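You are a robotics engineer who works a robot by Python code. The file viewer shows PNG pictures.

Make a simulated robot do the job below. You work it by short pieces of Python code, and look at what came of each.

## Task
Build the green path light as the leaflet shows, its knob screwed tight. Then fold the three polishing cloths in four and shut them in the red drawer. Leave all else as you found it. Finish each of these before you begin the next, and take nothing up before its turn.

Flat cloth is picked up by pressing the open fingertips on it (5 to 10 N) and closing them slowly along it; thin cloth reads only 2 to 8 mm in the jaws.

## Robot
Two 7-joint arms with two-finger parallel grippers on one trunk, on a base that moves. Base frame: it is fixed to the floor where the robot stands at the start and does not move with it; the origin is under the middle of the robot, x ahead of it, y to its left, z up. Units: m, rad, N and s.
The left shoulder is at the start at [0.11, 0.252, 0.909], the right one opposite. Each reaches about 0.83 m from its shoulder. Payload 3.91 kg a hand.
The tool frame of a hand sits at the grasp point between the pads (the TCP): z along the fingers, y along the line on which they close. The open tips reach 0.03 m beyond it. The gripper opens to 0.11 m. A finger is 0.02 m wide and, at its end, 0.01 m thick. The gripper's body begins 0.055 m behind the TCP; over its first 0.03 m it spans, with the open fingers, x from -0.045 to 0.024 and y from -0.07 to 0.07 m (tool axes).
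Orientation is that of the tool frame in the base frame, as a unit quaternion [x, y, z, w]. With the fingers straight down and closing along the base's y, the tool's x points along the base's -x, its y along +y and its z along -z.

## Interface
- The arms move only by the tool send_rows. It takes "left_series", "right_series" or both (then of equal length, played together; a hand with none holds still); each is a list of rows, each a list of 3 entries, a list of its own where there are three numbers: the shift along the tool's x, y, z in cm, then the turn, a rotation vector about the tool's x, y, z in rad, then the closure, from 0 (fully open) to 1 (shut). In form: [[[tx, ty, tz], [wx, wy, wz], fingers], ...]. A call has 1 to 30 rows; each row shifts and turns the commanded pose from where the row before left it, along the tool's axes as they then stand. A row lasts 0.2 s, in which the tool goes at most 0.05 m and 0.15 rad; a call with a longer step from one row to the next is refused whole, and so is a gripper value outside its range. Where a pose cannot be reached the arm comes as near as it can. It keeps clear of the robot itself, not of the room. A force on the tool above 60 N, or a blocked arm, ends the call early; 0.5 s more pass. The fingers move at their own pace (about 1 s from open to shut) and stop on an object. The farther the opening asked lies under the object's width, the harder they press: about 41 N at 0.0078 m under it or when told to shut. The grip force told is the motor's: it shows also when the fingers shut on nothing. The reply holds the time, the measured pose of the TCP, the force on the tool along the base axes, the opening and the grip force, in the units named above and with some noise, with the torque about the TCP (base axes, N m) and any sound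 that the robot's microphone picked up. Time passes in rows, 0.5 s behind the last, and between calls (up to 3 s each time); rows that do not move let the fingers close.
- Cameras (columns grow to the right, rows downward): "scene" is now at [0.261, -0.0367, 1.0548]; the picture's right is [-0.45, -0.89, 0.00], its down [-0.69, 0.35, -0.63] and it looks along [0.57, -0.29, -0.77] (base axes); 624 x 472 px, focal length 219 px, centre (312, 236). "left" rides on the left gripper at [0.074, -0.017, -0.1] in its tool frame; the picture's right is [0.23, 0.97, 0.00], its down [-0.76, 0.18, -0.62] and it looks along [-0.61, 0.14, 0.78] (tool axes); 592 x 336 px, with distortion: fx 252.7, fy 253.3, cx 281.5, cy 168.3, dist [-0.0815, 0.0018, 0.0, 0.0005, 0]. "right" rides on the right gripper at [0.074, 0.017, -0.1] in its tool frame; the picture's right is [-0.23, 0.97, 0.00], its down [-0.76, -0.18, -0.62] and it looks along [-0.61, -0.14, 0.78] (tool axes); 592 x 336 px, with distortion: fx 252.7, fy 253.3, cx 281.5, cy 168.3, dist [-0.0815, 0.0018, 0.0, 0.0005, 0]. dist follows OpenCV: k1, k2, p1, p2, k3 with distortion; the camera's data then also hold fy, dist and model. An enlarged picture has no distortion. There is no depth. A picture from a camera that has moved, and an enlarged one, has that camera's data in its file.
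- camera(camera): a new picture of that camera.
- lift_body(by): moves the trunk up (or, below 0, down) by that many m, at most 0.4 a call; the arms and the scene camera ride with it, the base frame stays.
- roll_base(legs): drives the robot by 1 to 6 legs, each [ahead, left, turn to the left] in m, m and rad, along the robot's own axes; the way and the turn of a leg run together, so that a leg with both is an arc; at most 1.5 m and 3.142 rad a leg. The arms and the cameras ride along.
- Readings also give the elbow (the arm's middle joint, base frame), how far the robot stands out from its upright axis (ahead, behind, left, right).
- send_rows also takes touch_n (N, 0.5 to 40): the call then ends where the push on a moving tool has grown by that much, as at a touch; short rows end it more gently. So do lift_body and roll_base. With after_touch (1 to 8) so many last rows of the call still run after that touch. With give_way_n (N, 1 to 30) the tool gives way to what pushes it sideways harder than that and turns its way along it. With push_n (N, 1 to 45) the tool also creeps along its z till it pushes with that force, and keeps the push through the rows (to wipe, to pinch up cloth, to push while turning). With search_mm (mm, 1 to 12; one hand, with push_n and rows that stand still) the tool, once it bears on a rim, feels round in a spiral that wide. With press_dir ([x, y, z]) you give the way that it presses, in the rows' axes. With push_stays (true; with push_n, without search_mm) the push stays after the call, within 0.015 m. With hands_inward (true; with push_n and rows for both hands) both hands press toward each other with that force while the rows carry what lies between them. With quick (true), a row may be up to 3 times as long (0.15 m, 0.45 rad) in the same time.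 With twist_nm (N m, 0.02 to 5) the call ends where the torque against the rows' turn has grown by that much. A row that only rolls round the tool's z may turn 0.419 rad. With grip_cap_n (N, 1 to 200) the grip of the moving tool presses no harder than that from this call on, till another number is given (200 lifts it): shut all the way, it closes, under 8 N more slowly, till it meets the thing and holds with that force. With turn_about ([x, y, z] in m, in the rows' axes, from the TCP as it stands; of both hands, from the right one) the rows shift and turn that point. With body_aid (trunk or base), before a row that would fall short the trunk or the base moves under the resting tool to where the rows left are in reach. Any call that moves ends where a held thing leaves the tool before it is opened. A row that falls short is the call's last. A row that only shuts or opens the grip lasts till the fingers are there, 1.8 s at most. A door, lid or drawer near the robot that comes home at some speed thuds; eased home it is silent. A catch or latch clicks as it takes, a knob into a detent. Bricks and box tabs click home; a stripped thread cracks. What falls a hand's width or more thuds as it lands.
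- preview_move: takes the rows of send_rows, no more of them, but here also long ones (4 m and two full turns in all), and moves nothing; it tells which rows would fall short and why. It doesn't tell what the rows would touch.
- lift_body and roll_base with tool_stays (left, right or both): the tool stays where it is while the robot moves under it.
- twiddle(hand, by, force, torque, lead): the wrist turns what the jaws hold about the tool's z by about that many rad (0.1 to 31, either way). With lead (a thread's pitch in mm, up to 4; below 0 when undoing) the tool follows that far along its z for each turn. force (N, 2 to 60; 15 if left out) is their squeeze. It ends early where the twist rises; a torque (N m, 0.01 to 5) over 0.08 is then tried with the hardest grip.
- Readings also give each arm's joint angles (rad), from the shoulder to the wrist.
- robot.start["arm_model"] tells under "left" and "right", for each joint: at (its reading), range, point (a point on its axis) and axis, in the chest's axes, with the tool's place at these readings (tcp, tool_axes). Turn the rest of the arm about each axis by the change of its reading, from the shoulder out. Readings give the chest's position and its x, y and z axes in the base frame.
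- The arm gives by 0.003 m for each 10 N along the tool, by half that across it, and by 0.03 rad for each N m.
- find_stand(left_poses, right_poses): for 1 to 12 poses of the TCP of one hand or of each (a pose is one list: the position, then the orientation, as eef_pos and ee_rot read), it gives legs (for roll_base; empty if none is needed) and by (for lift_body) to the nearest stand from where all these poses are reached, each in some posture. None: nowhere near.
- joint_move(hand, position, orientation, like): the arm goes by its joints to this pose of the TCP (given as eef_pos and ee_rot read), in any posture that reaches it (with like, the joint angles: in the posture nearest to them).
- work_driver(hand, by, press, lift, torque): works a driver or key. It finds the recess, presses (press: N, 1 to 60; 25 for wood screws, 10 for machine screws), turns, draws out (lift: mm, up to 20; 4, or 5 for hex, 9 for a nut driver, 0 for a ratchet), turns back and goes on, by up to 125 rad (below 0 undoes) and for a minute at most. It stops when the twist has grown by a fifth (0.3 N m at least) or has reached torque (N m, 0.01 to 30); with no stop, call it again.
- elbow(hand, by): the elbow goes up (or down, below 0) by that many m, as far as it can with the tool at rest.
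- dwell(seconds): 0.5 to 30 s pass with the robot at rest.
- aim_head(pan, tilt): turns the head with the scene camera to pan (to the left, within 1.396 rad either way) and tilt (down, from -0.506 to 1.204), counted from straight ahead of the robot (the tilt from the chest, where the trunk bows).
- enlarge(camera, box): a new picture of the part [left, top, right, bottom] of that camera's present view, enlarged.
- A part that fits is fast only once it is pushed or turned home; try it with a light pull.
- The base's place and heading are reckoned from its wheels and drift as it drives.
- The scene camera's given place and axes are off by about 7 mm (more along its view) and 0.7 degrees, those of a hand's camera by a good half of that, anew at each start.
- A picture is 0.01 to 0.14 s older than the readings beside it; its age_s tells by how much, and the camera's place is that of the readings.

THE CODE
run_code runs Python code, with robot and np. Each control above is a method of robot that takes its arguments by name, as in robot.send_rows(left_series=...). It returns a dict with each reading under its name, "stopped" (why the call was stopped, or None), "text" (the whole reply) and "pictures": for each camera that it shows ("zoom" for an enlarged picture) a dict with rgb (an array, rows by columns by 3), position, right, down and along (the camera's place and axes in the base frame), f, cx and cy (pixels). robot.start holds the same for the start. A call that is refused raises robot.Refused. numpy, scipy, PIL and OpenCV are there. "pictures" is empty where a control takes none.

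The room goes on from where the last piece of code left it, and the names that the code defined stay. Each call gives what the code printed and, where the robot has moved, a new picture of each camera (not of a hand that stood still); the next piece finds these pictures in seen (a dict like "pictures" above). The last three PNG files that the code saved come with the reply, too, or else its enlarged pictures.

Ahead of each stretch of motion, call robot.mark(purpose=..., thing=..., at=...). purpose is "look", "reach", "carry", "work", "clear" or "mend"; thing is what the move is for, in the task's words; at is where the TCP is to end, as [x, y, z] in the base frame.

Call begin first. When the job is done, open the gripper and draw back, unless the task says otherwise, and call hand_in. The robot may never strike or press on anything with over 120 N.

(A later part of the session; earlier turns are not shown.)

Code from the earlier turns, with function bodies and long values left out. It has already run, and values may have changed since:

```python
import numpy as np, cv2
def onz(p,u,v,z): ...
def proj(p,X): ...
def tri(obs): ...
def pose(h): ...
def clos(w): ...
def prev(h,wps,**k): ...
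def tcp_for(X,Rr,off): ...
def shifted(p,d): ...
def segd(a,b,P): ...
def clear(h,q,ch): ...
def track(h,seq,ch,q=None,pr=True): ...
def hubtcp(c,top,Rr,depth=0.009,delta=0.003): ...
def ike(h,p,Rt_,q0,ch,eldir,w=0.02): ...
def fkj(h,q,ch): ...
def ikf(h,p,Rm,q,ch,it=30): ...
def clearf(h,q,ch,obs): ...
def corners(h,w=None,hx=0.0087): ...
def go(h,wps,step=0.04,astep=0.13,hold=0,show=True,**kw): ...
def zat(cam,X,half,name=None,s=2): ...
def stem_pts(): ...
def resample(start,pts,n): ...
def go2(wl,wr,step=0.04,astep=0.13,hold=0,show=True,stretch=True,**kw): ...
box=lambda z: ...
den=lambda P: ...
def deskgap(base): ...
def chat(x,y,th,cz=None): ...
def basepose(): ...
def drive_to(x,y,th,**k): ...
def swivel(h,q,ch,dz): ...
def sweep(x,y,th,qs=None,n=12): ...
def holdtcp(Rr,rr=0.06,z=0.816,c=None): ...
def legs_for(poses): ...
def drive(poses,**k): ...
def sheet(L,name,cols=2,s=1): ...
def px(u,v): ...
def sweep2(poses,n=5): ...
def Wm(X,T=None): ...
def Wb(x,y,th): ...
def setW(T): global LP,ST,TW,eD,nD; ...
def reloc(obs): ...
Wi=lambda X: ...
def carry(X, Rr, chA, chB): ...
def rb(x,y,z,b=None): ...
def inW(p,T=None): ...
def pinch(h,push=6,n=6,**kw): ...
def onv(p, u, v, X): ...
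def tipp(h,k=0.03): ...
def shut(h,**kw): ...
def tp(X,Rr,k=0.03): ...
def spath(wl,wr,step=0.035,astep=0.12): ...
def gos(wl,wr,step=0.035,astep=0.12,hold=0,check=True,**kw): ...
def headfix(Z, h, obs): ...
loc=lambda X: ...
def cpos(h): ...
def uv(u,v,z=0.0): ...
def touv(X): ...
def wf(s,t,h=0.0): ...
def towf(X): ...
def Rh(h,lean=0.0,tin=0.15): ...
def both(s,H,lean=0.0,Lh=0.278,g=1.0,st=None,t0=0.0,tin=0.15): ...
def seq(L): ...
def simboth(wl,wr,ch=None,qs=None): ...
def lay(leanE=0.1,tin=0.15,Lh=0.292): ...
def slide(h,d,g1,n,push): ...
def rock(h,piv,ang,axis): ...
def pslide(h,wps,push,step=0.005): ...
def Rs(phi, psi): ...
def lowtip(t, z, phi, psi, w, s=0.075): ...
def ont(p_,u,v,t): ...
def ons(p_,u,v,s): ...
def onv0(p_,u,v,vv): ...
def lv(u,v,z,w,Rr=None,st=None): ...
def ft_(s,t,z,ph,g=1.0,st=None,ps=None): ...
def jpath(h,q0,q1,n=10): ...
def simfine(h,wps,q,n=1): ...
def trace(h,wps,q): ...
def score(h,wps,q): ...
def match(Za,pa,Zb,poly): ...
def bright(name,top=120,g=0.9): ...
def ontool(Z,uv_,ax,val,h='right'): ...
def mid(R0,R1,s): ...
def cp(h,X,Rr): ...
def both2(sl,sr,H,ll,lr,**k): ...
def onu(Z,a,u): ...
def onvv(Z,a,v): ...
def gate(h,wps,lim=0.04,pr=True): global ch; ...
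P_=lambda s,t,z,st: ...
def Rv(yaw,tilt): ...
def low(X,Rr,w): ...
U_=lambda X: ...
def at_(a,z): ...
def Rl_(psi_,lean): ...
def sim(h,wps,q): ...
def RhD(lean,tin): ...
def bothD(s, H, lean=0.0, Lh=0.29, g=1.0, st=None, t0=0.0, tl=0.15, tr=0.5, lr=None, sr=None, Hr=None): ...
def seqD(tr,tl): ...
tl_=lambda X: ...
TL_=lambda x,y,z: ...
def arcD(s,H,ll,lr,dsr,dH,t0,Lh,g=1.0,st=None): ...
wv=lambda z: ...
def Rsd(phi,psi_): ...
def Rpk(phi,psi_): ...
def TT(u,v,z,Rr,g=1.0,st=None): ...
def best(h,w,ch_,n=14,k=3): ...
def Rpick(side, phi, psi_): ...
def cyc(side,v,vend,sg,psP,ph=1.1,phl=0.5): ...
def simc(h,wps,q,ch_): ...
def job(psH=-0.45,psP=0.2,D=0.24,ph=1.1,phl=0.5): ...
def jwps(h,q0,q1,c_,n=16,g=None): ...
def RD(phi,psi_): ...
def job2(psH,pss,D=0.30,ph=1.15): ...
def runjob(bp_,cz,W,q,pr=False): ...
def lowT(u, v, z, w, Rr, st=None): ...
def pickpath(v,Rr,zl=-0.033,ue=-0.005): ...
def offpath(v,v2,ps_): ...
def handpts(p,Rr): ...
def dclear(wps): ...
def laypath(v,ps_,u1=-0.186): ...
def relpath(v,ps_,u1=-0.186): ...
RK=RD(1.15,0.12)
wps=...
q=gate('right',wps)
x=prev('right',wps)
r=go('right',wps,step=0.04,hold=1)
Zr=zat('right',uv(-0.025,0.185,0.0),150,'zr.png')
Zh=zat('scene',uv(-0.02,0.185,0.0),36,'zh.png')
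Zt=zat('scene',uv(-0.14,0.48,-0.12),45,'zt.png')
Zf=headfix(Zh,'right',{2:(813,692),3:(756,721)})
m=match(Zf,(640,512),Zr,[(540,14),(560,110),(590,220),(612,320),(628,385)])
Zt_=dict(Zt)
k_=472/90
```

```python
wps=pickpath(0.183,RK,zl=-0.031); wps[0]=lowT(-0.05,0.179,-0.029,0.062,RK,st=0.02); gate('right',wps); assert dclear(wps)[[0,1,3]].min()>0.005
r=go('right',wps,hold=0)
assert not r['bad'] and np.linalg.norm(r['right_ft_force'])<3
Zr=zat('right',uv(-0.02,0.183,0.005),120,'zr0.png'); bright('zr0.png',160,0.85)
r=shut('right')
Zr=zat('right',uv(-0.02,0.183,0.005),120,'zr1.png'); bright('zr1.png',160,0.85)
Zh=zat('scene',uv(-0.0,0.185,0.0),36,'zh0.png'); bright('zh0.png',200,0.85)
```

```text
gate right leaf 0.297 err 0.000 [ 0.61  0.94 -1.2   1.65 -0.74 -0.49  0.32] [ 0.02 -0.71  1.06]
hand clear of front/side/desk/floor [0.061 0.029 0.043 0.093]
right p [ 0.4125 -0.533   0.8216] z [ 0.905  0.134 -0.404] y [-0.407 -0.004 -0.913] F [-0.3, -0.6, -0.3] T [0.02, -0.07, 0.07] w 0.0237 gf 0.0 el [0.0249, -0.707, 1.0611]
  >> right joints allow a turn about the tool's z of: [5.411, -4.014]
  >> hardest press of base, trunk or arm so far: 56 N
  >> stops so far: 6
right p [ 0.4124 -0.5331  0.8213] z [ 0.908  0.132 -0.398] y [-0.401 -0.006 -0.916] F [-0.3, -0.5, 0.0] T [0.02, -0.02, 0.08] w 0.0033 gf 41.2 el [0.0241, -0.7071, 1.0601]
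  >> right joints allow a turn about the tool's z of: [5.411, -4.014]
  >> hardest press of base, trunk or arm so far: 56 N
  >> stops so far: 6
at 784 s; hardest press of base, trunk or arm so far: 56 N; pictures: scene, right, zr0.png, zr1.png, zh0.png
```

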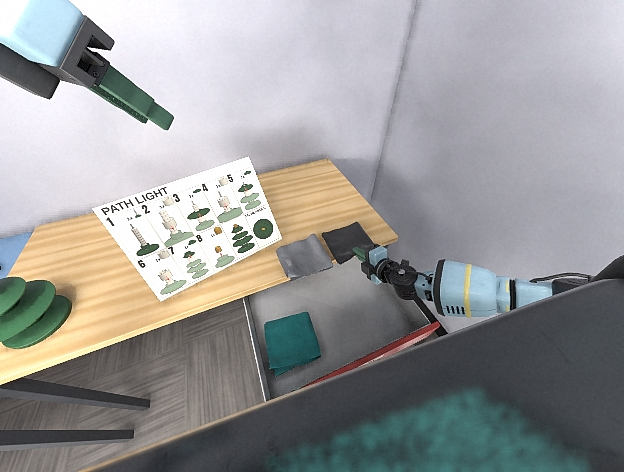

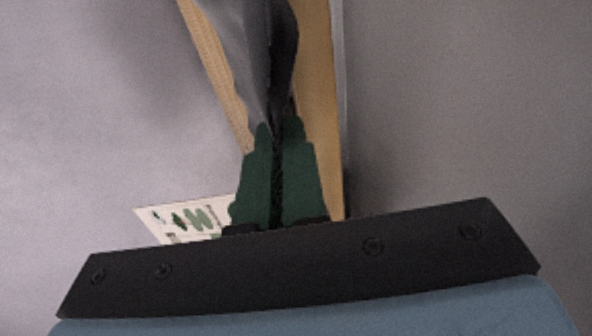

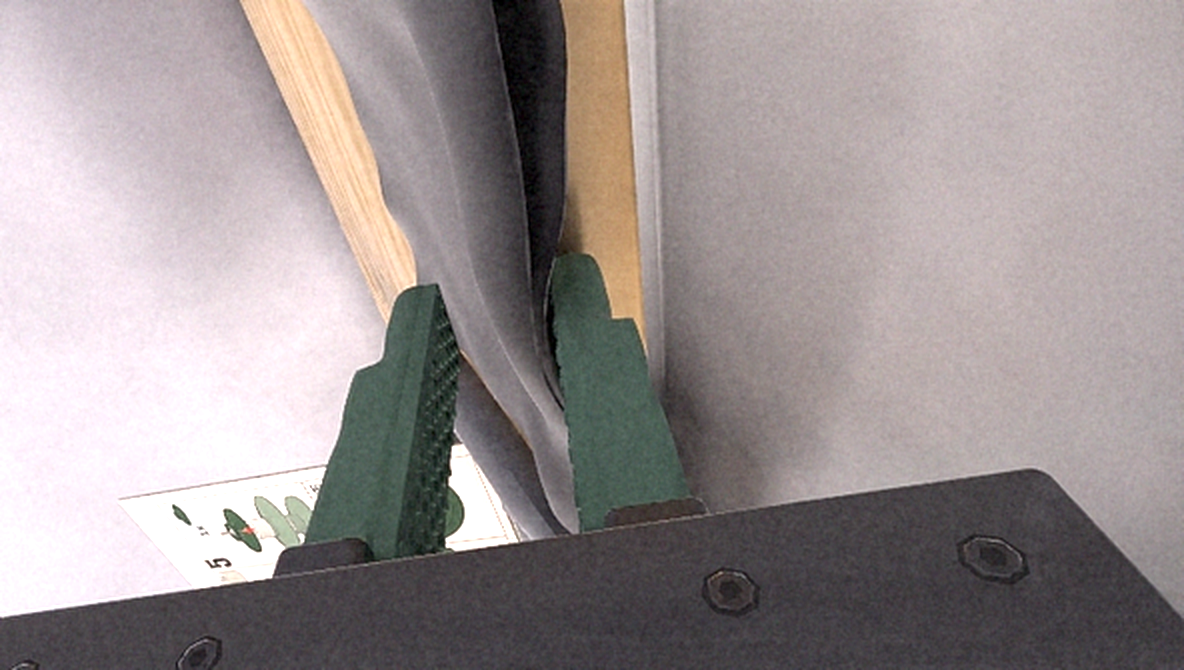

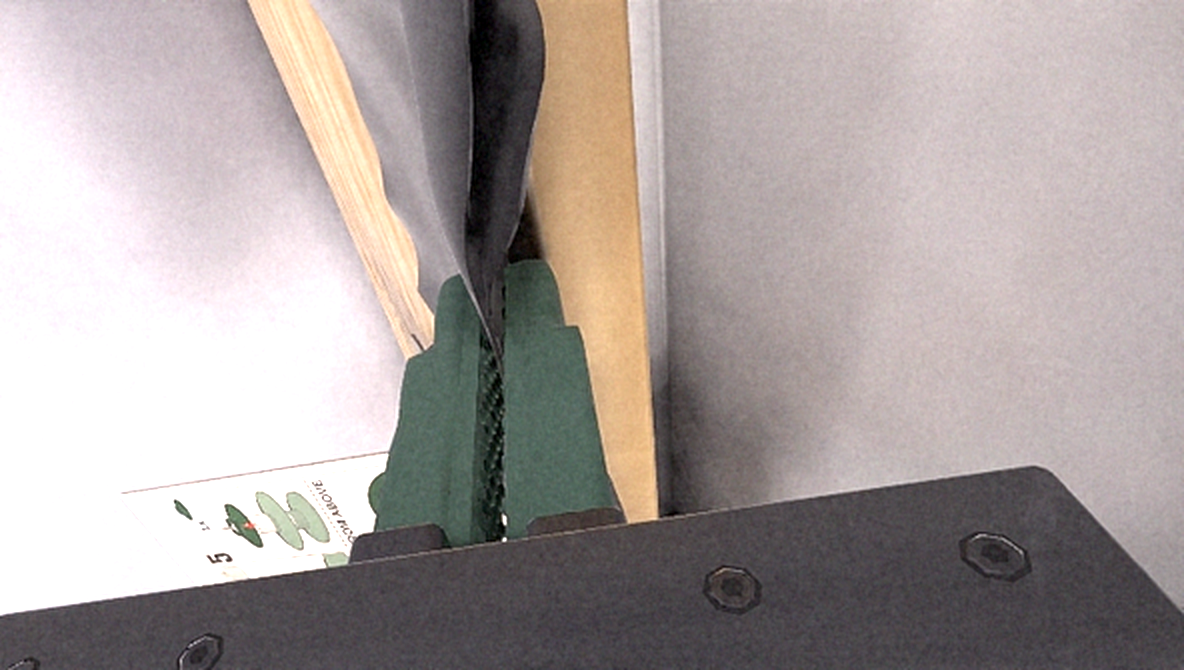

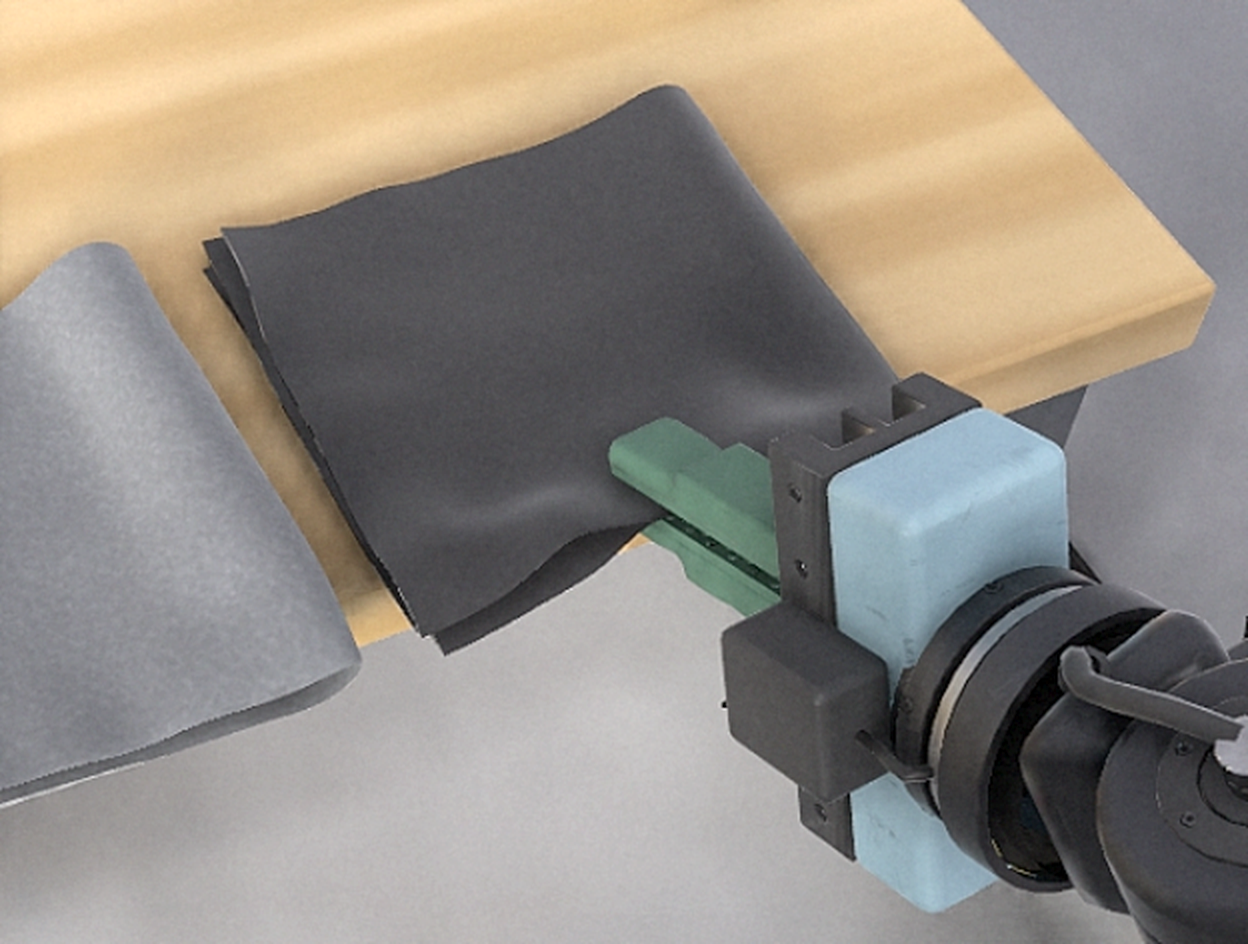

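```python
def offpath2(v,v2,ps_): return [TT(-0.012,v,0.03,RD(0.8,ps_)),TT(-0.02,v,0.06,RD(0.45,ps_)),TT(-0.035,v,0.088,RD(0.2,ps_)),TT(-0.075,v,0.108,RD(0.08,ps_)),TT(-0.078,(v+v2)/2,0.075,RD(0.05,ps_)),TT(-0.058,v2,0.013,RD(0.04,ps_))]
wps=offpath2(0.183,0.182,0.12); gate('right',wps); x=prev('right',wps); assert 'every row' in x['text']; assert dclear(wps).min()>0.005
robot.mark(purpose='carry',thing='folded dark polishing cloth into the red drawer',at=[float(x) for x in tp(uv(-0.186,0.18,-0.109),RD(0.11,0.12))])
r=go('right',wps,step=0.016,astep=0.11,hold=2); print(np.round(r['right_joint angles'],2))
Zr=zat('right',uv(-0.06,0.18,-0.05),168,'zr.png'); bright('zr.png',180,0.85)
Zh=zat('scene',uv(-0.07,0.18,-0.05),45,'zh.png'); bright('zh.png',200,0.85); Zl=zat('left',uv(-0.07,0.18,-0.05),45,'zl.png')
```

```text
gate right leaf 0.267 err 0.000 [ 1.44  0.88 -1.82  1.56  1.45 -0.99 -0.97] [ 0.14 -0.7   1.18]
every row is in reach
hand clear of front/side/desk/floor [0.114 0.045 0.059 0.111]
right p [ 0.3813 -0.5346  0.8426] z [ 0.032  0.119 -0.992] y [-0.999 -0.023 -0.035] F [-0.4, -0.7, 0.0] T [0.09, -0.13, 0.02] w 0.0033 gf 41.1 el [0.1428, -0.7019, 1.174]
  >> right joints allow a turn about the tool's z of: [4.014, -1.92]
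  >> hardest press of base, trunk or arm so far: 56 N
  >> stops so far: 6
[ 1.43  0.87 -1.8   1.55  1.45 -1.01 -0.98]
at 790 s; hardest press of base, trunk or arm so far: 56 N; pictures: scene, right, zr.png, zh.png, zl.png
```

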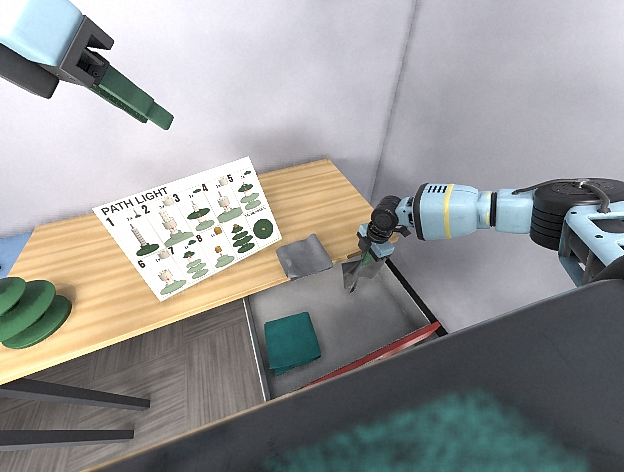

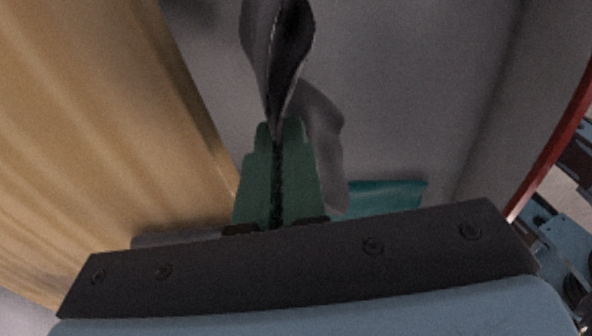

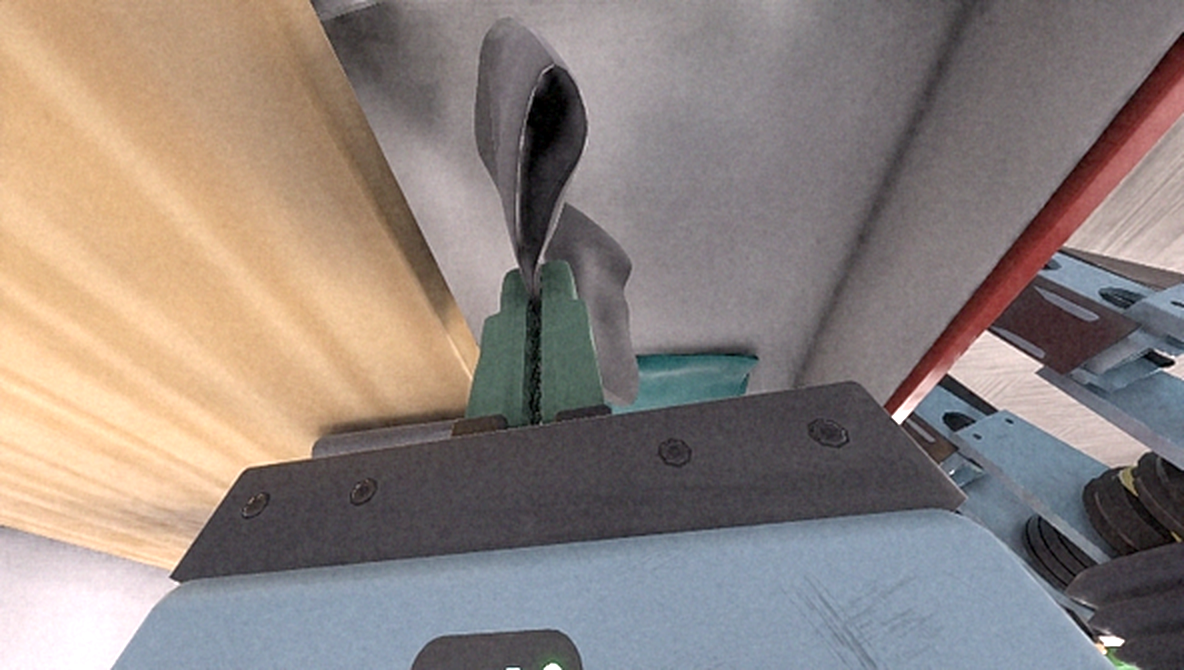

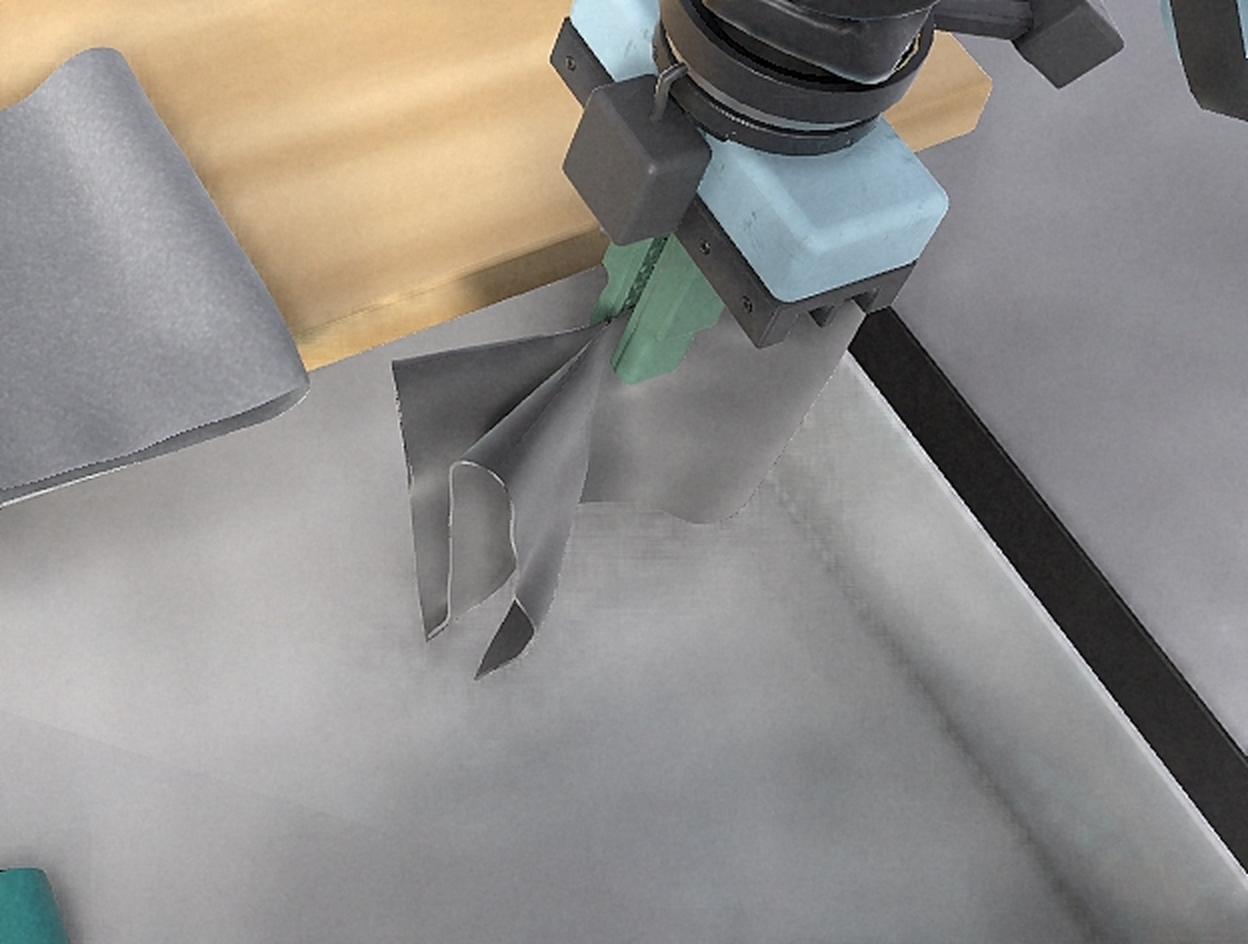

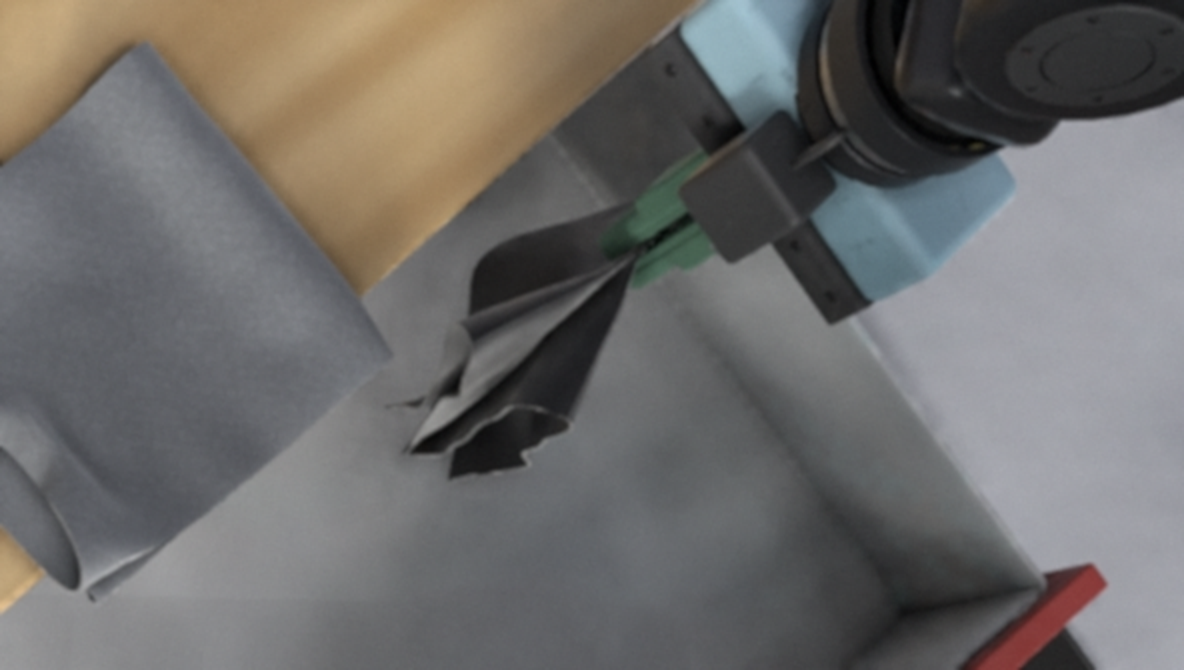

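```python
wps=[TT(-0.050,0.182,0.011,RD(-0.15,0.12))]; gate('right',wps); assert dclear(wps).min()>0.005
r=go('right',wps,step=0.006,astep=0.07,hold=2)
Zr=zat('right',uv(-0.06,0.18,-0.05),168,'zr.png'); bright('zr.png',180,0.85)
Zh=zat('scene',uv(-0.07,0.18,-0.05),45,'zh.png'); bright('zh.png',200,0.85); Zl=zat('left',uv(-0.07,0.18,-0.05),45,'zl.png')
```

```text
gate right leaf 0.245 err 0.000 [ 1.43  0.75 -1.79  1.32  1.64 -1.19 -1.12] [ 0.17 -0.67  1.17]
hand clear of front/side/desk/floor [0.153 0.111 0.066 0.207]
right p [ 0.3933 -0.5349  0.8405] z [-0.148  0.113 -0.982] y [-0.989 -0.017  0.147] F [-0.5, -0.7, -0.2] T [0.08, -0.15, 0.0] w 0.0033 gf 40.9 el [0.1737, -0.6722, 1.1701]
  >> right joints allow a turn about the tool's z of: [4.189, -1.745]
  >> hardest press of base, trunk or arm so far: 56 N
  >> stops so far: 6
at 792 s; hardest press of base, trunk or arm so far: 56 N; pictures: scene, right, zr.png, zh.png, zl.png
```

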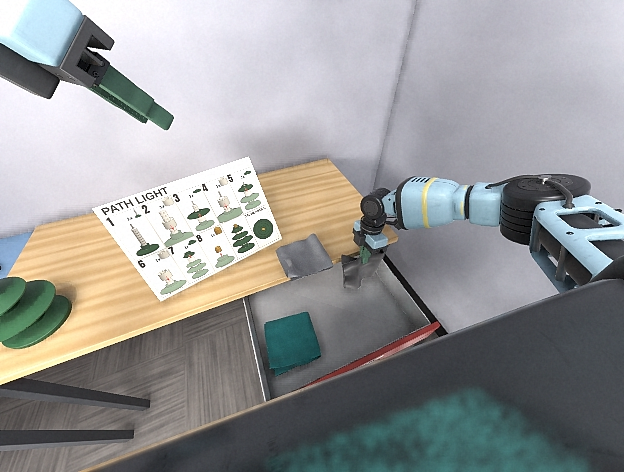

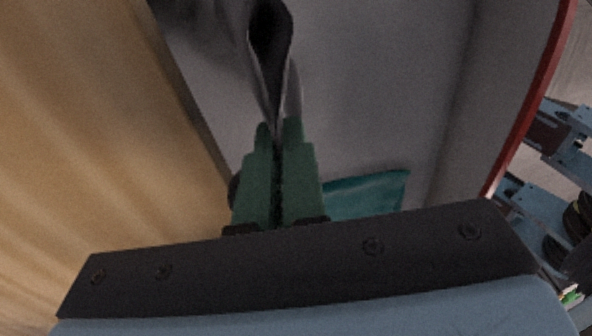

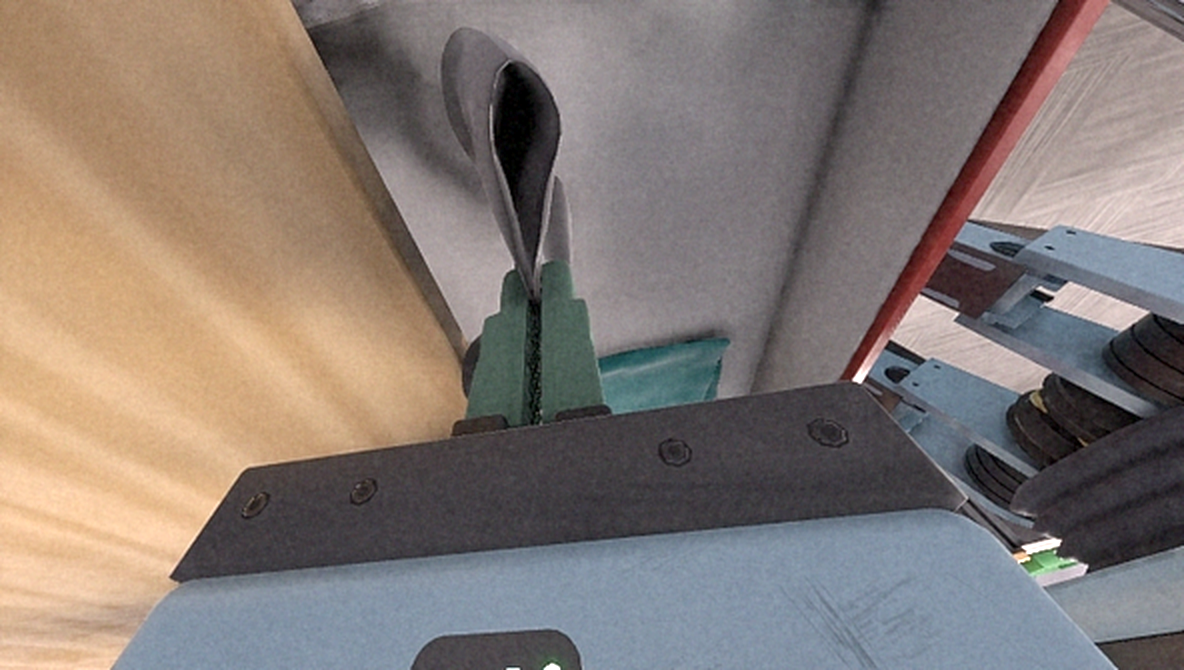

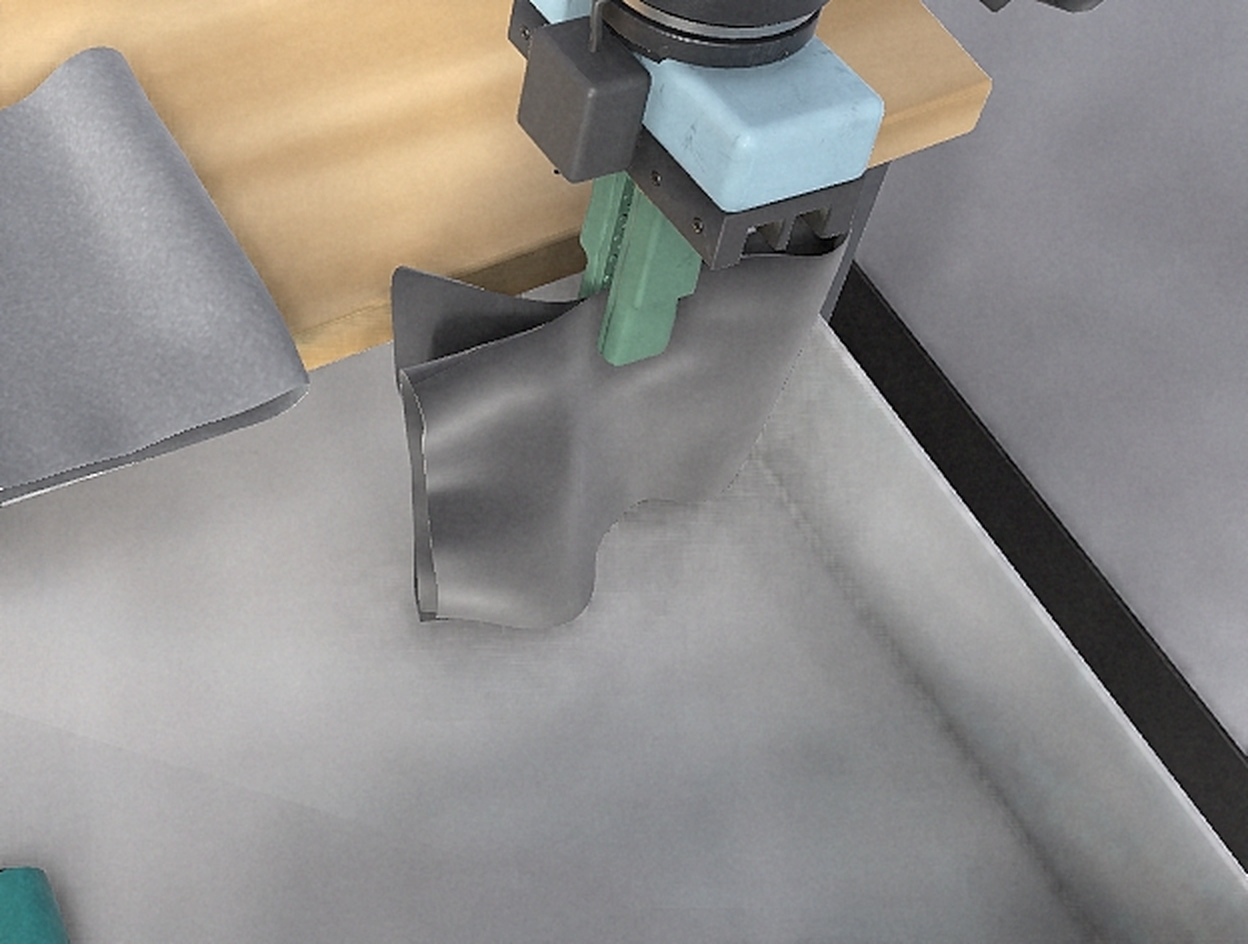

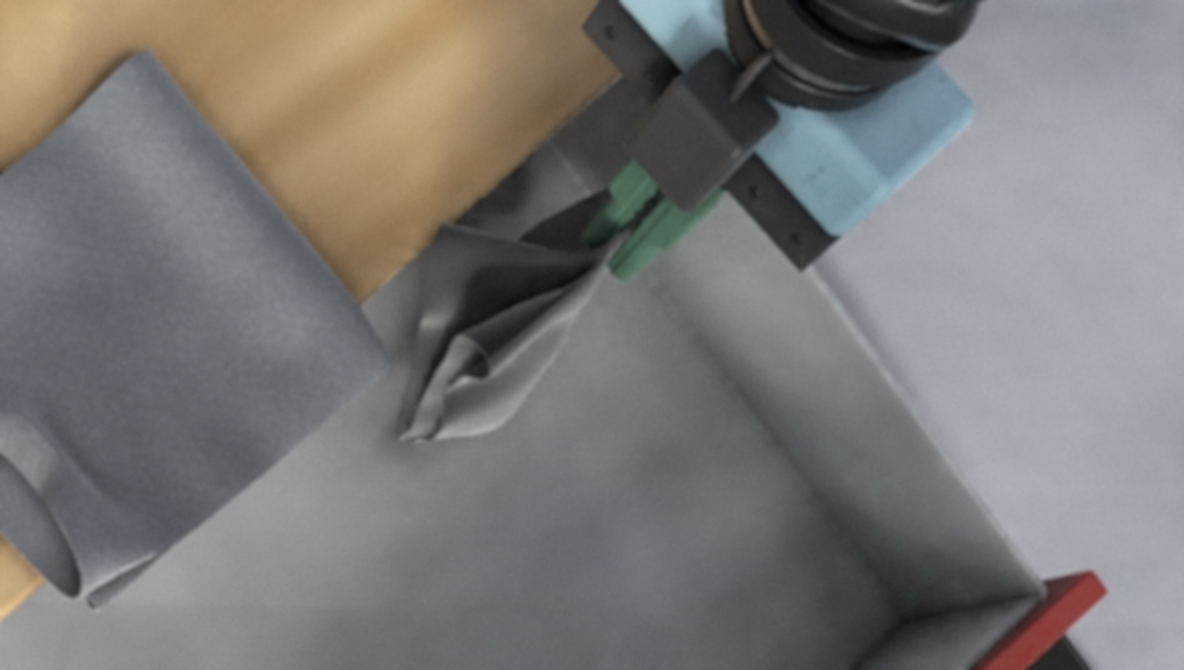

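```python
def laypath2(v,ps_,u1=-0.186): return [TT(-0.056,v,0.003,RD(-0.14,ps_),st=0.006),TT(-0.082,v,-0.011,RD(-0.12,ps_)),TT(-0.12,v,-0.034,RD(-0.09,ps_)),TT(u1+0.031,v,-0.064,RD(-0.04,ps_)),TT(u1+0.011,v,-0.092,RD(0.04,ps_)),TT(u1,v,-0.109,RD(0.11,ps_))]
wps=laypath2(0.180,0.12); gate('right',wps); assert dclear(wps).min()>0.008
r=go('right',wps,step=0.013,hold=1)
Zr=zat('right',uv(-0.13,0.18,-0.12),168,'zr.png'); bright('zr.png',150,0.85)
Zh=zat('scene',uv(-0.12,0.19,-0.11),45,'zh.png'); bright('zh.png',180,0.85); Zl=zat('left',uv(-0.12,0.18,-0.11),45,'zl.png'); bright('zl.png',180,0.85)
```

```text
gate right leaf 0.247 err 0.000 [ 1.15  0.98 -1.95  1.72  0.95 -0.66 -0.63] [ 0.09 -0.72  1.13]
hand clear of front/side/desk/floor [0.013 0.019 0.021 0.09 ]
right p [ 0.2511 -0.5384  0.7212] z [ 0.106  0.128 -0.986] y [-0.994 -0.016 -0.108] F [-0.2, -0.6, -0.1] T [0.08, -0.05, 0.03] w 0.0033 gf 40.8 el [0.083, -0.7211, 1.1279]
  >> right joints allow a turn about the tool's z of: [5.061, -2.793]
  >> hardest press of base, trunk or arm so far: 56 N
  >> stops so far: 6
at 796 s; hardest press of base, trunk or arm so far: 56 N; pictures: scene, right, zr.png, zh.png, zl.png
```

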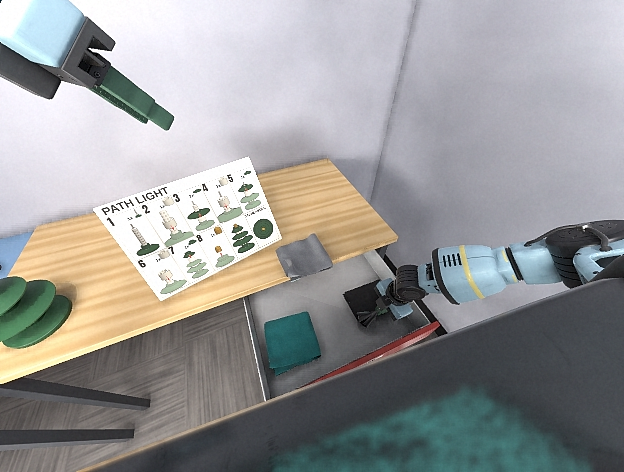

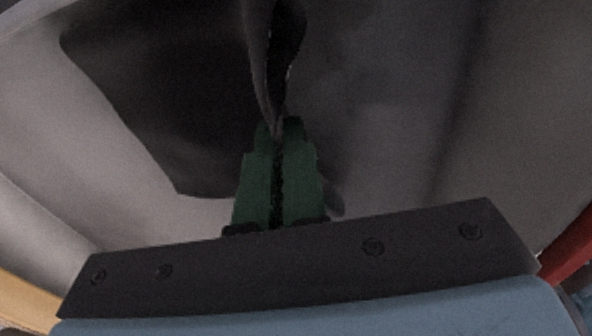

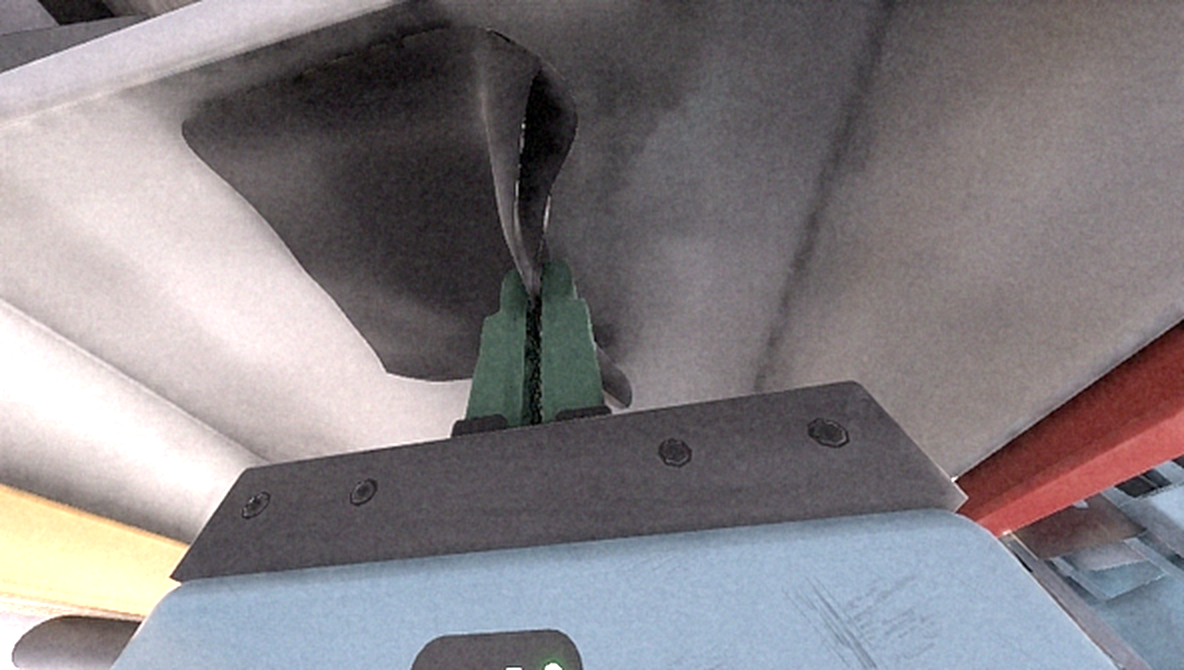

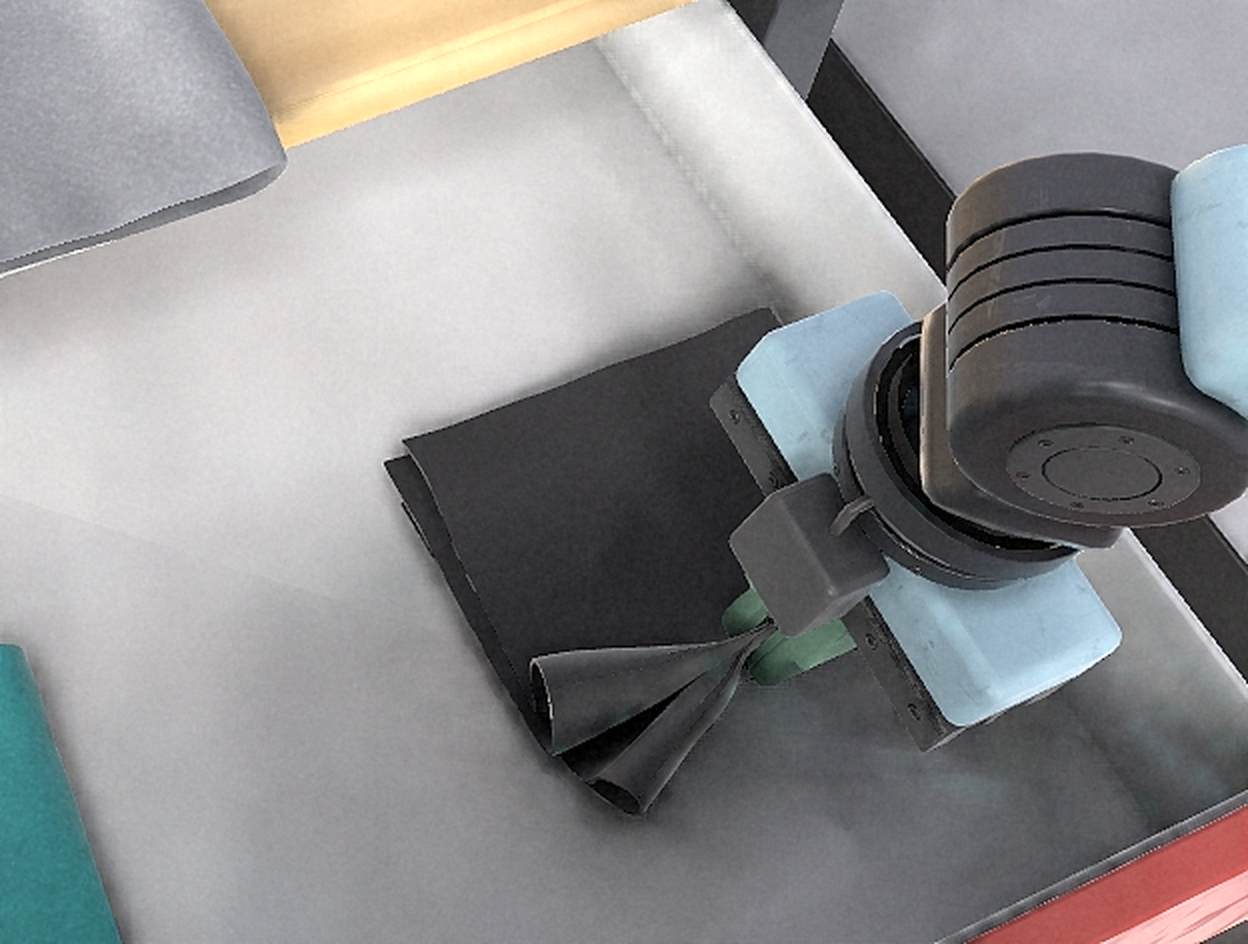

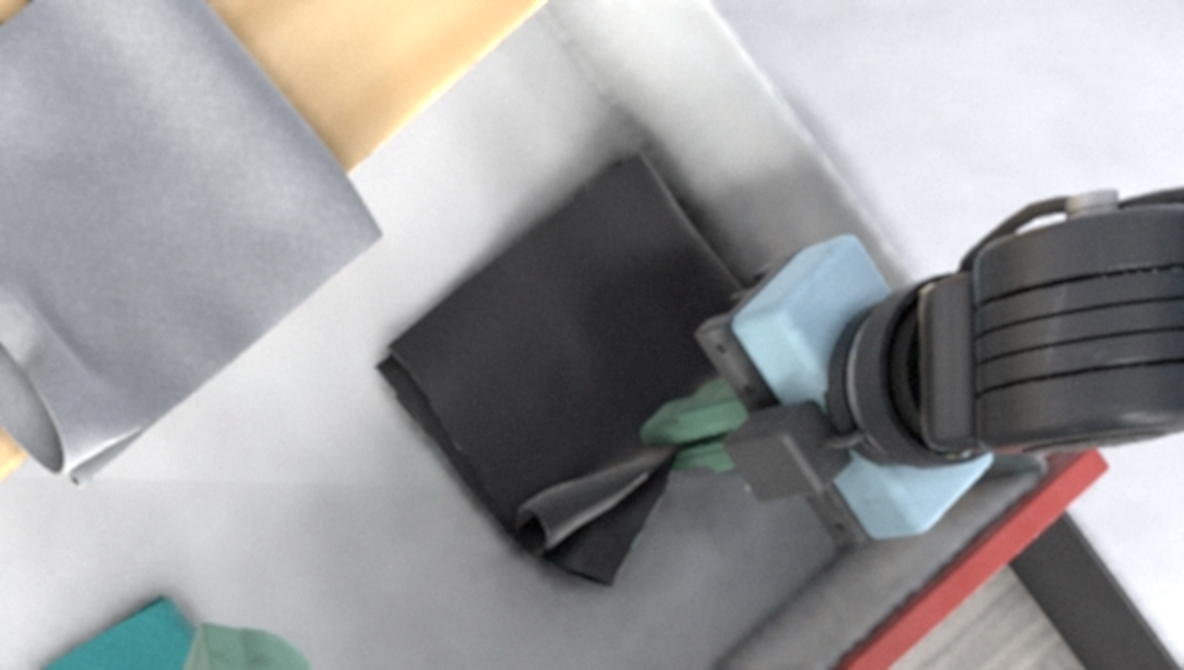

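```python
wps=relpath(0.180,0.12); assert dclear(wps).min()>0.005
robot.mark(purpose='clear',thing='folded dark polishing cloth',at=[float(x) for x in tp(uv(-0.19,0.18,-0.06),RD(0.1,0.12))])
r=go('right',wps,hold=1)
Zr=zat('right',uv(-0.15,0.18,-0.12),168,'zr.png'); bright('zr.png',150,0.85)
Zh=zat('scene',uv(-0.14,0.19,-0.11),40,'zh.png'); bright('zh.png',180,0.9); Zl=zat('left',uv(-0.14,0.18,-0.11),45,'zl.png'); bright('zl.png',180,0.85)
```

```text
hand clear of front/side/desk/floor [0.009 0.019 0.096 0.091]
right p [ 0.2452 -0.5391  0.7248] z [ 0.102  0.121 -0.987] y [-0.994 -0.016 -0.104] F [-0.3, -0.7, 0.1] T [0.08, -0.07, 0.04] w 0.0705 gf 0.0 el [0.079, -0.725, 1.1301]
  >> right joints allow a turn about the tool's z of: [4.887, -2.793]
  >> hardest press of base, trunk or arm so far: 56 N
  >> stops so far: 6
at 798 s; hardest press of base, trunk or arm so far: 56 N; pictures: scene, right, zr.png, zh.png, zl.png
```

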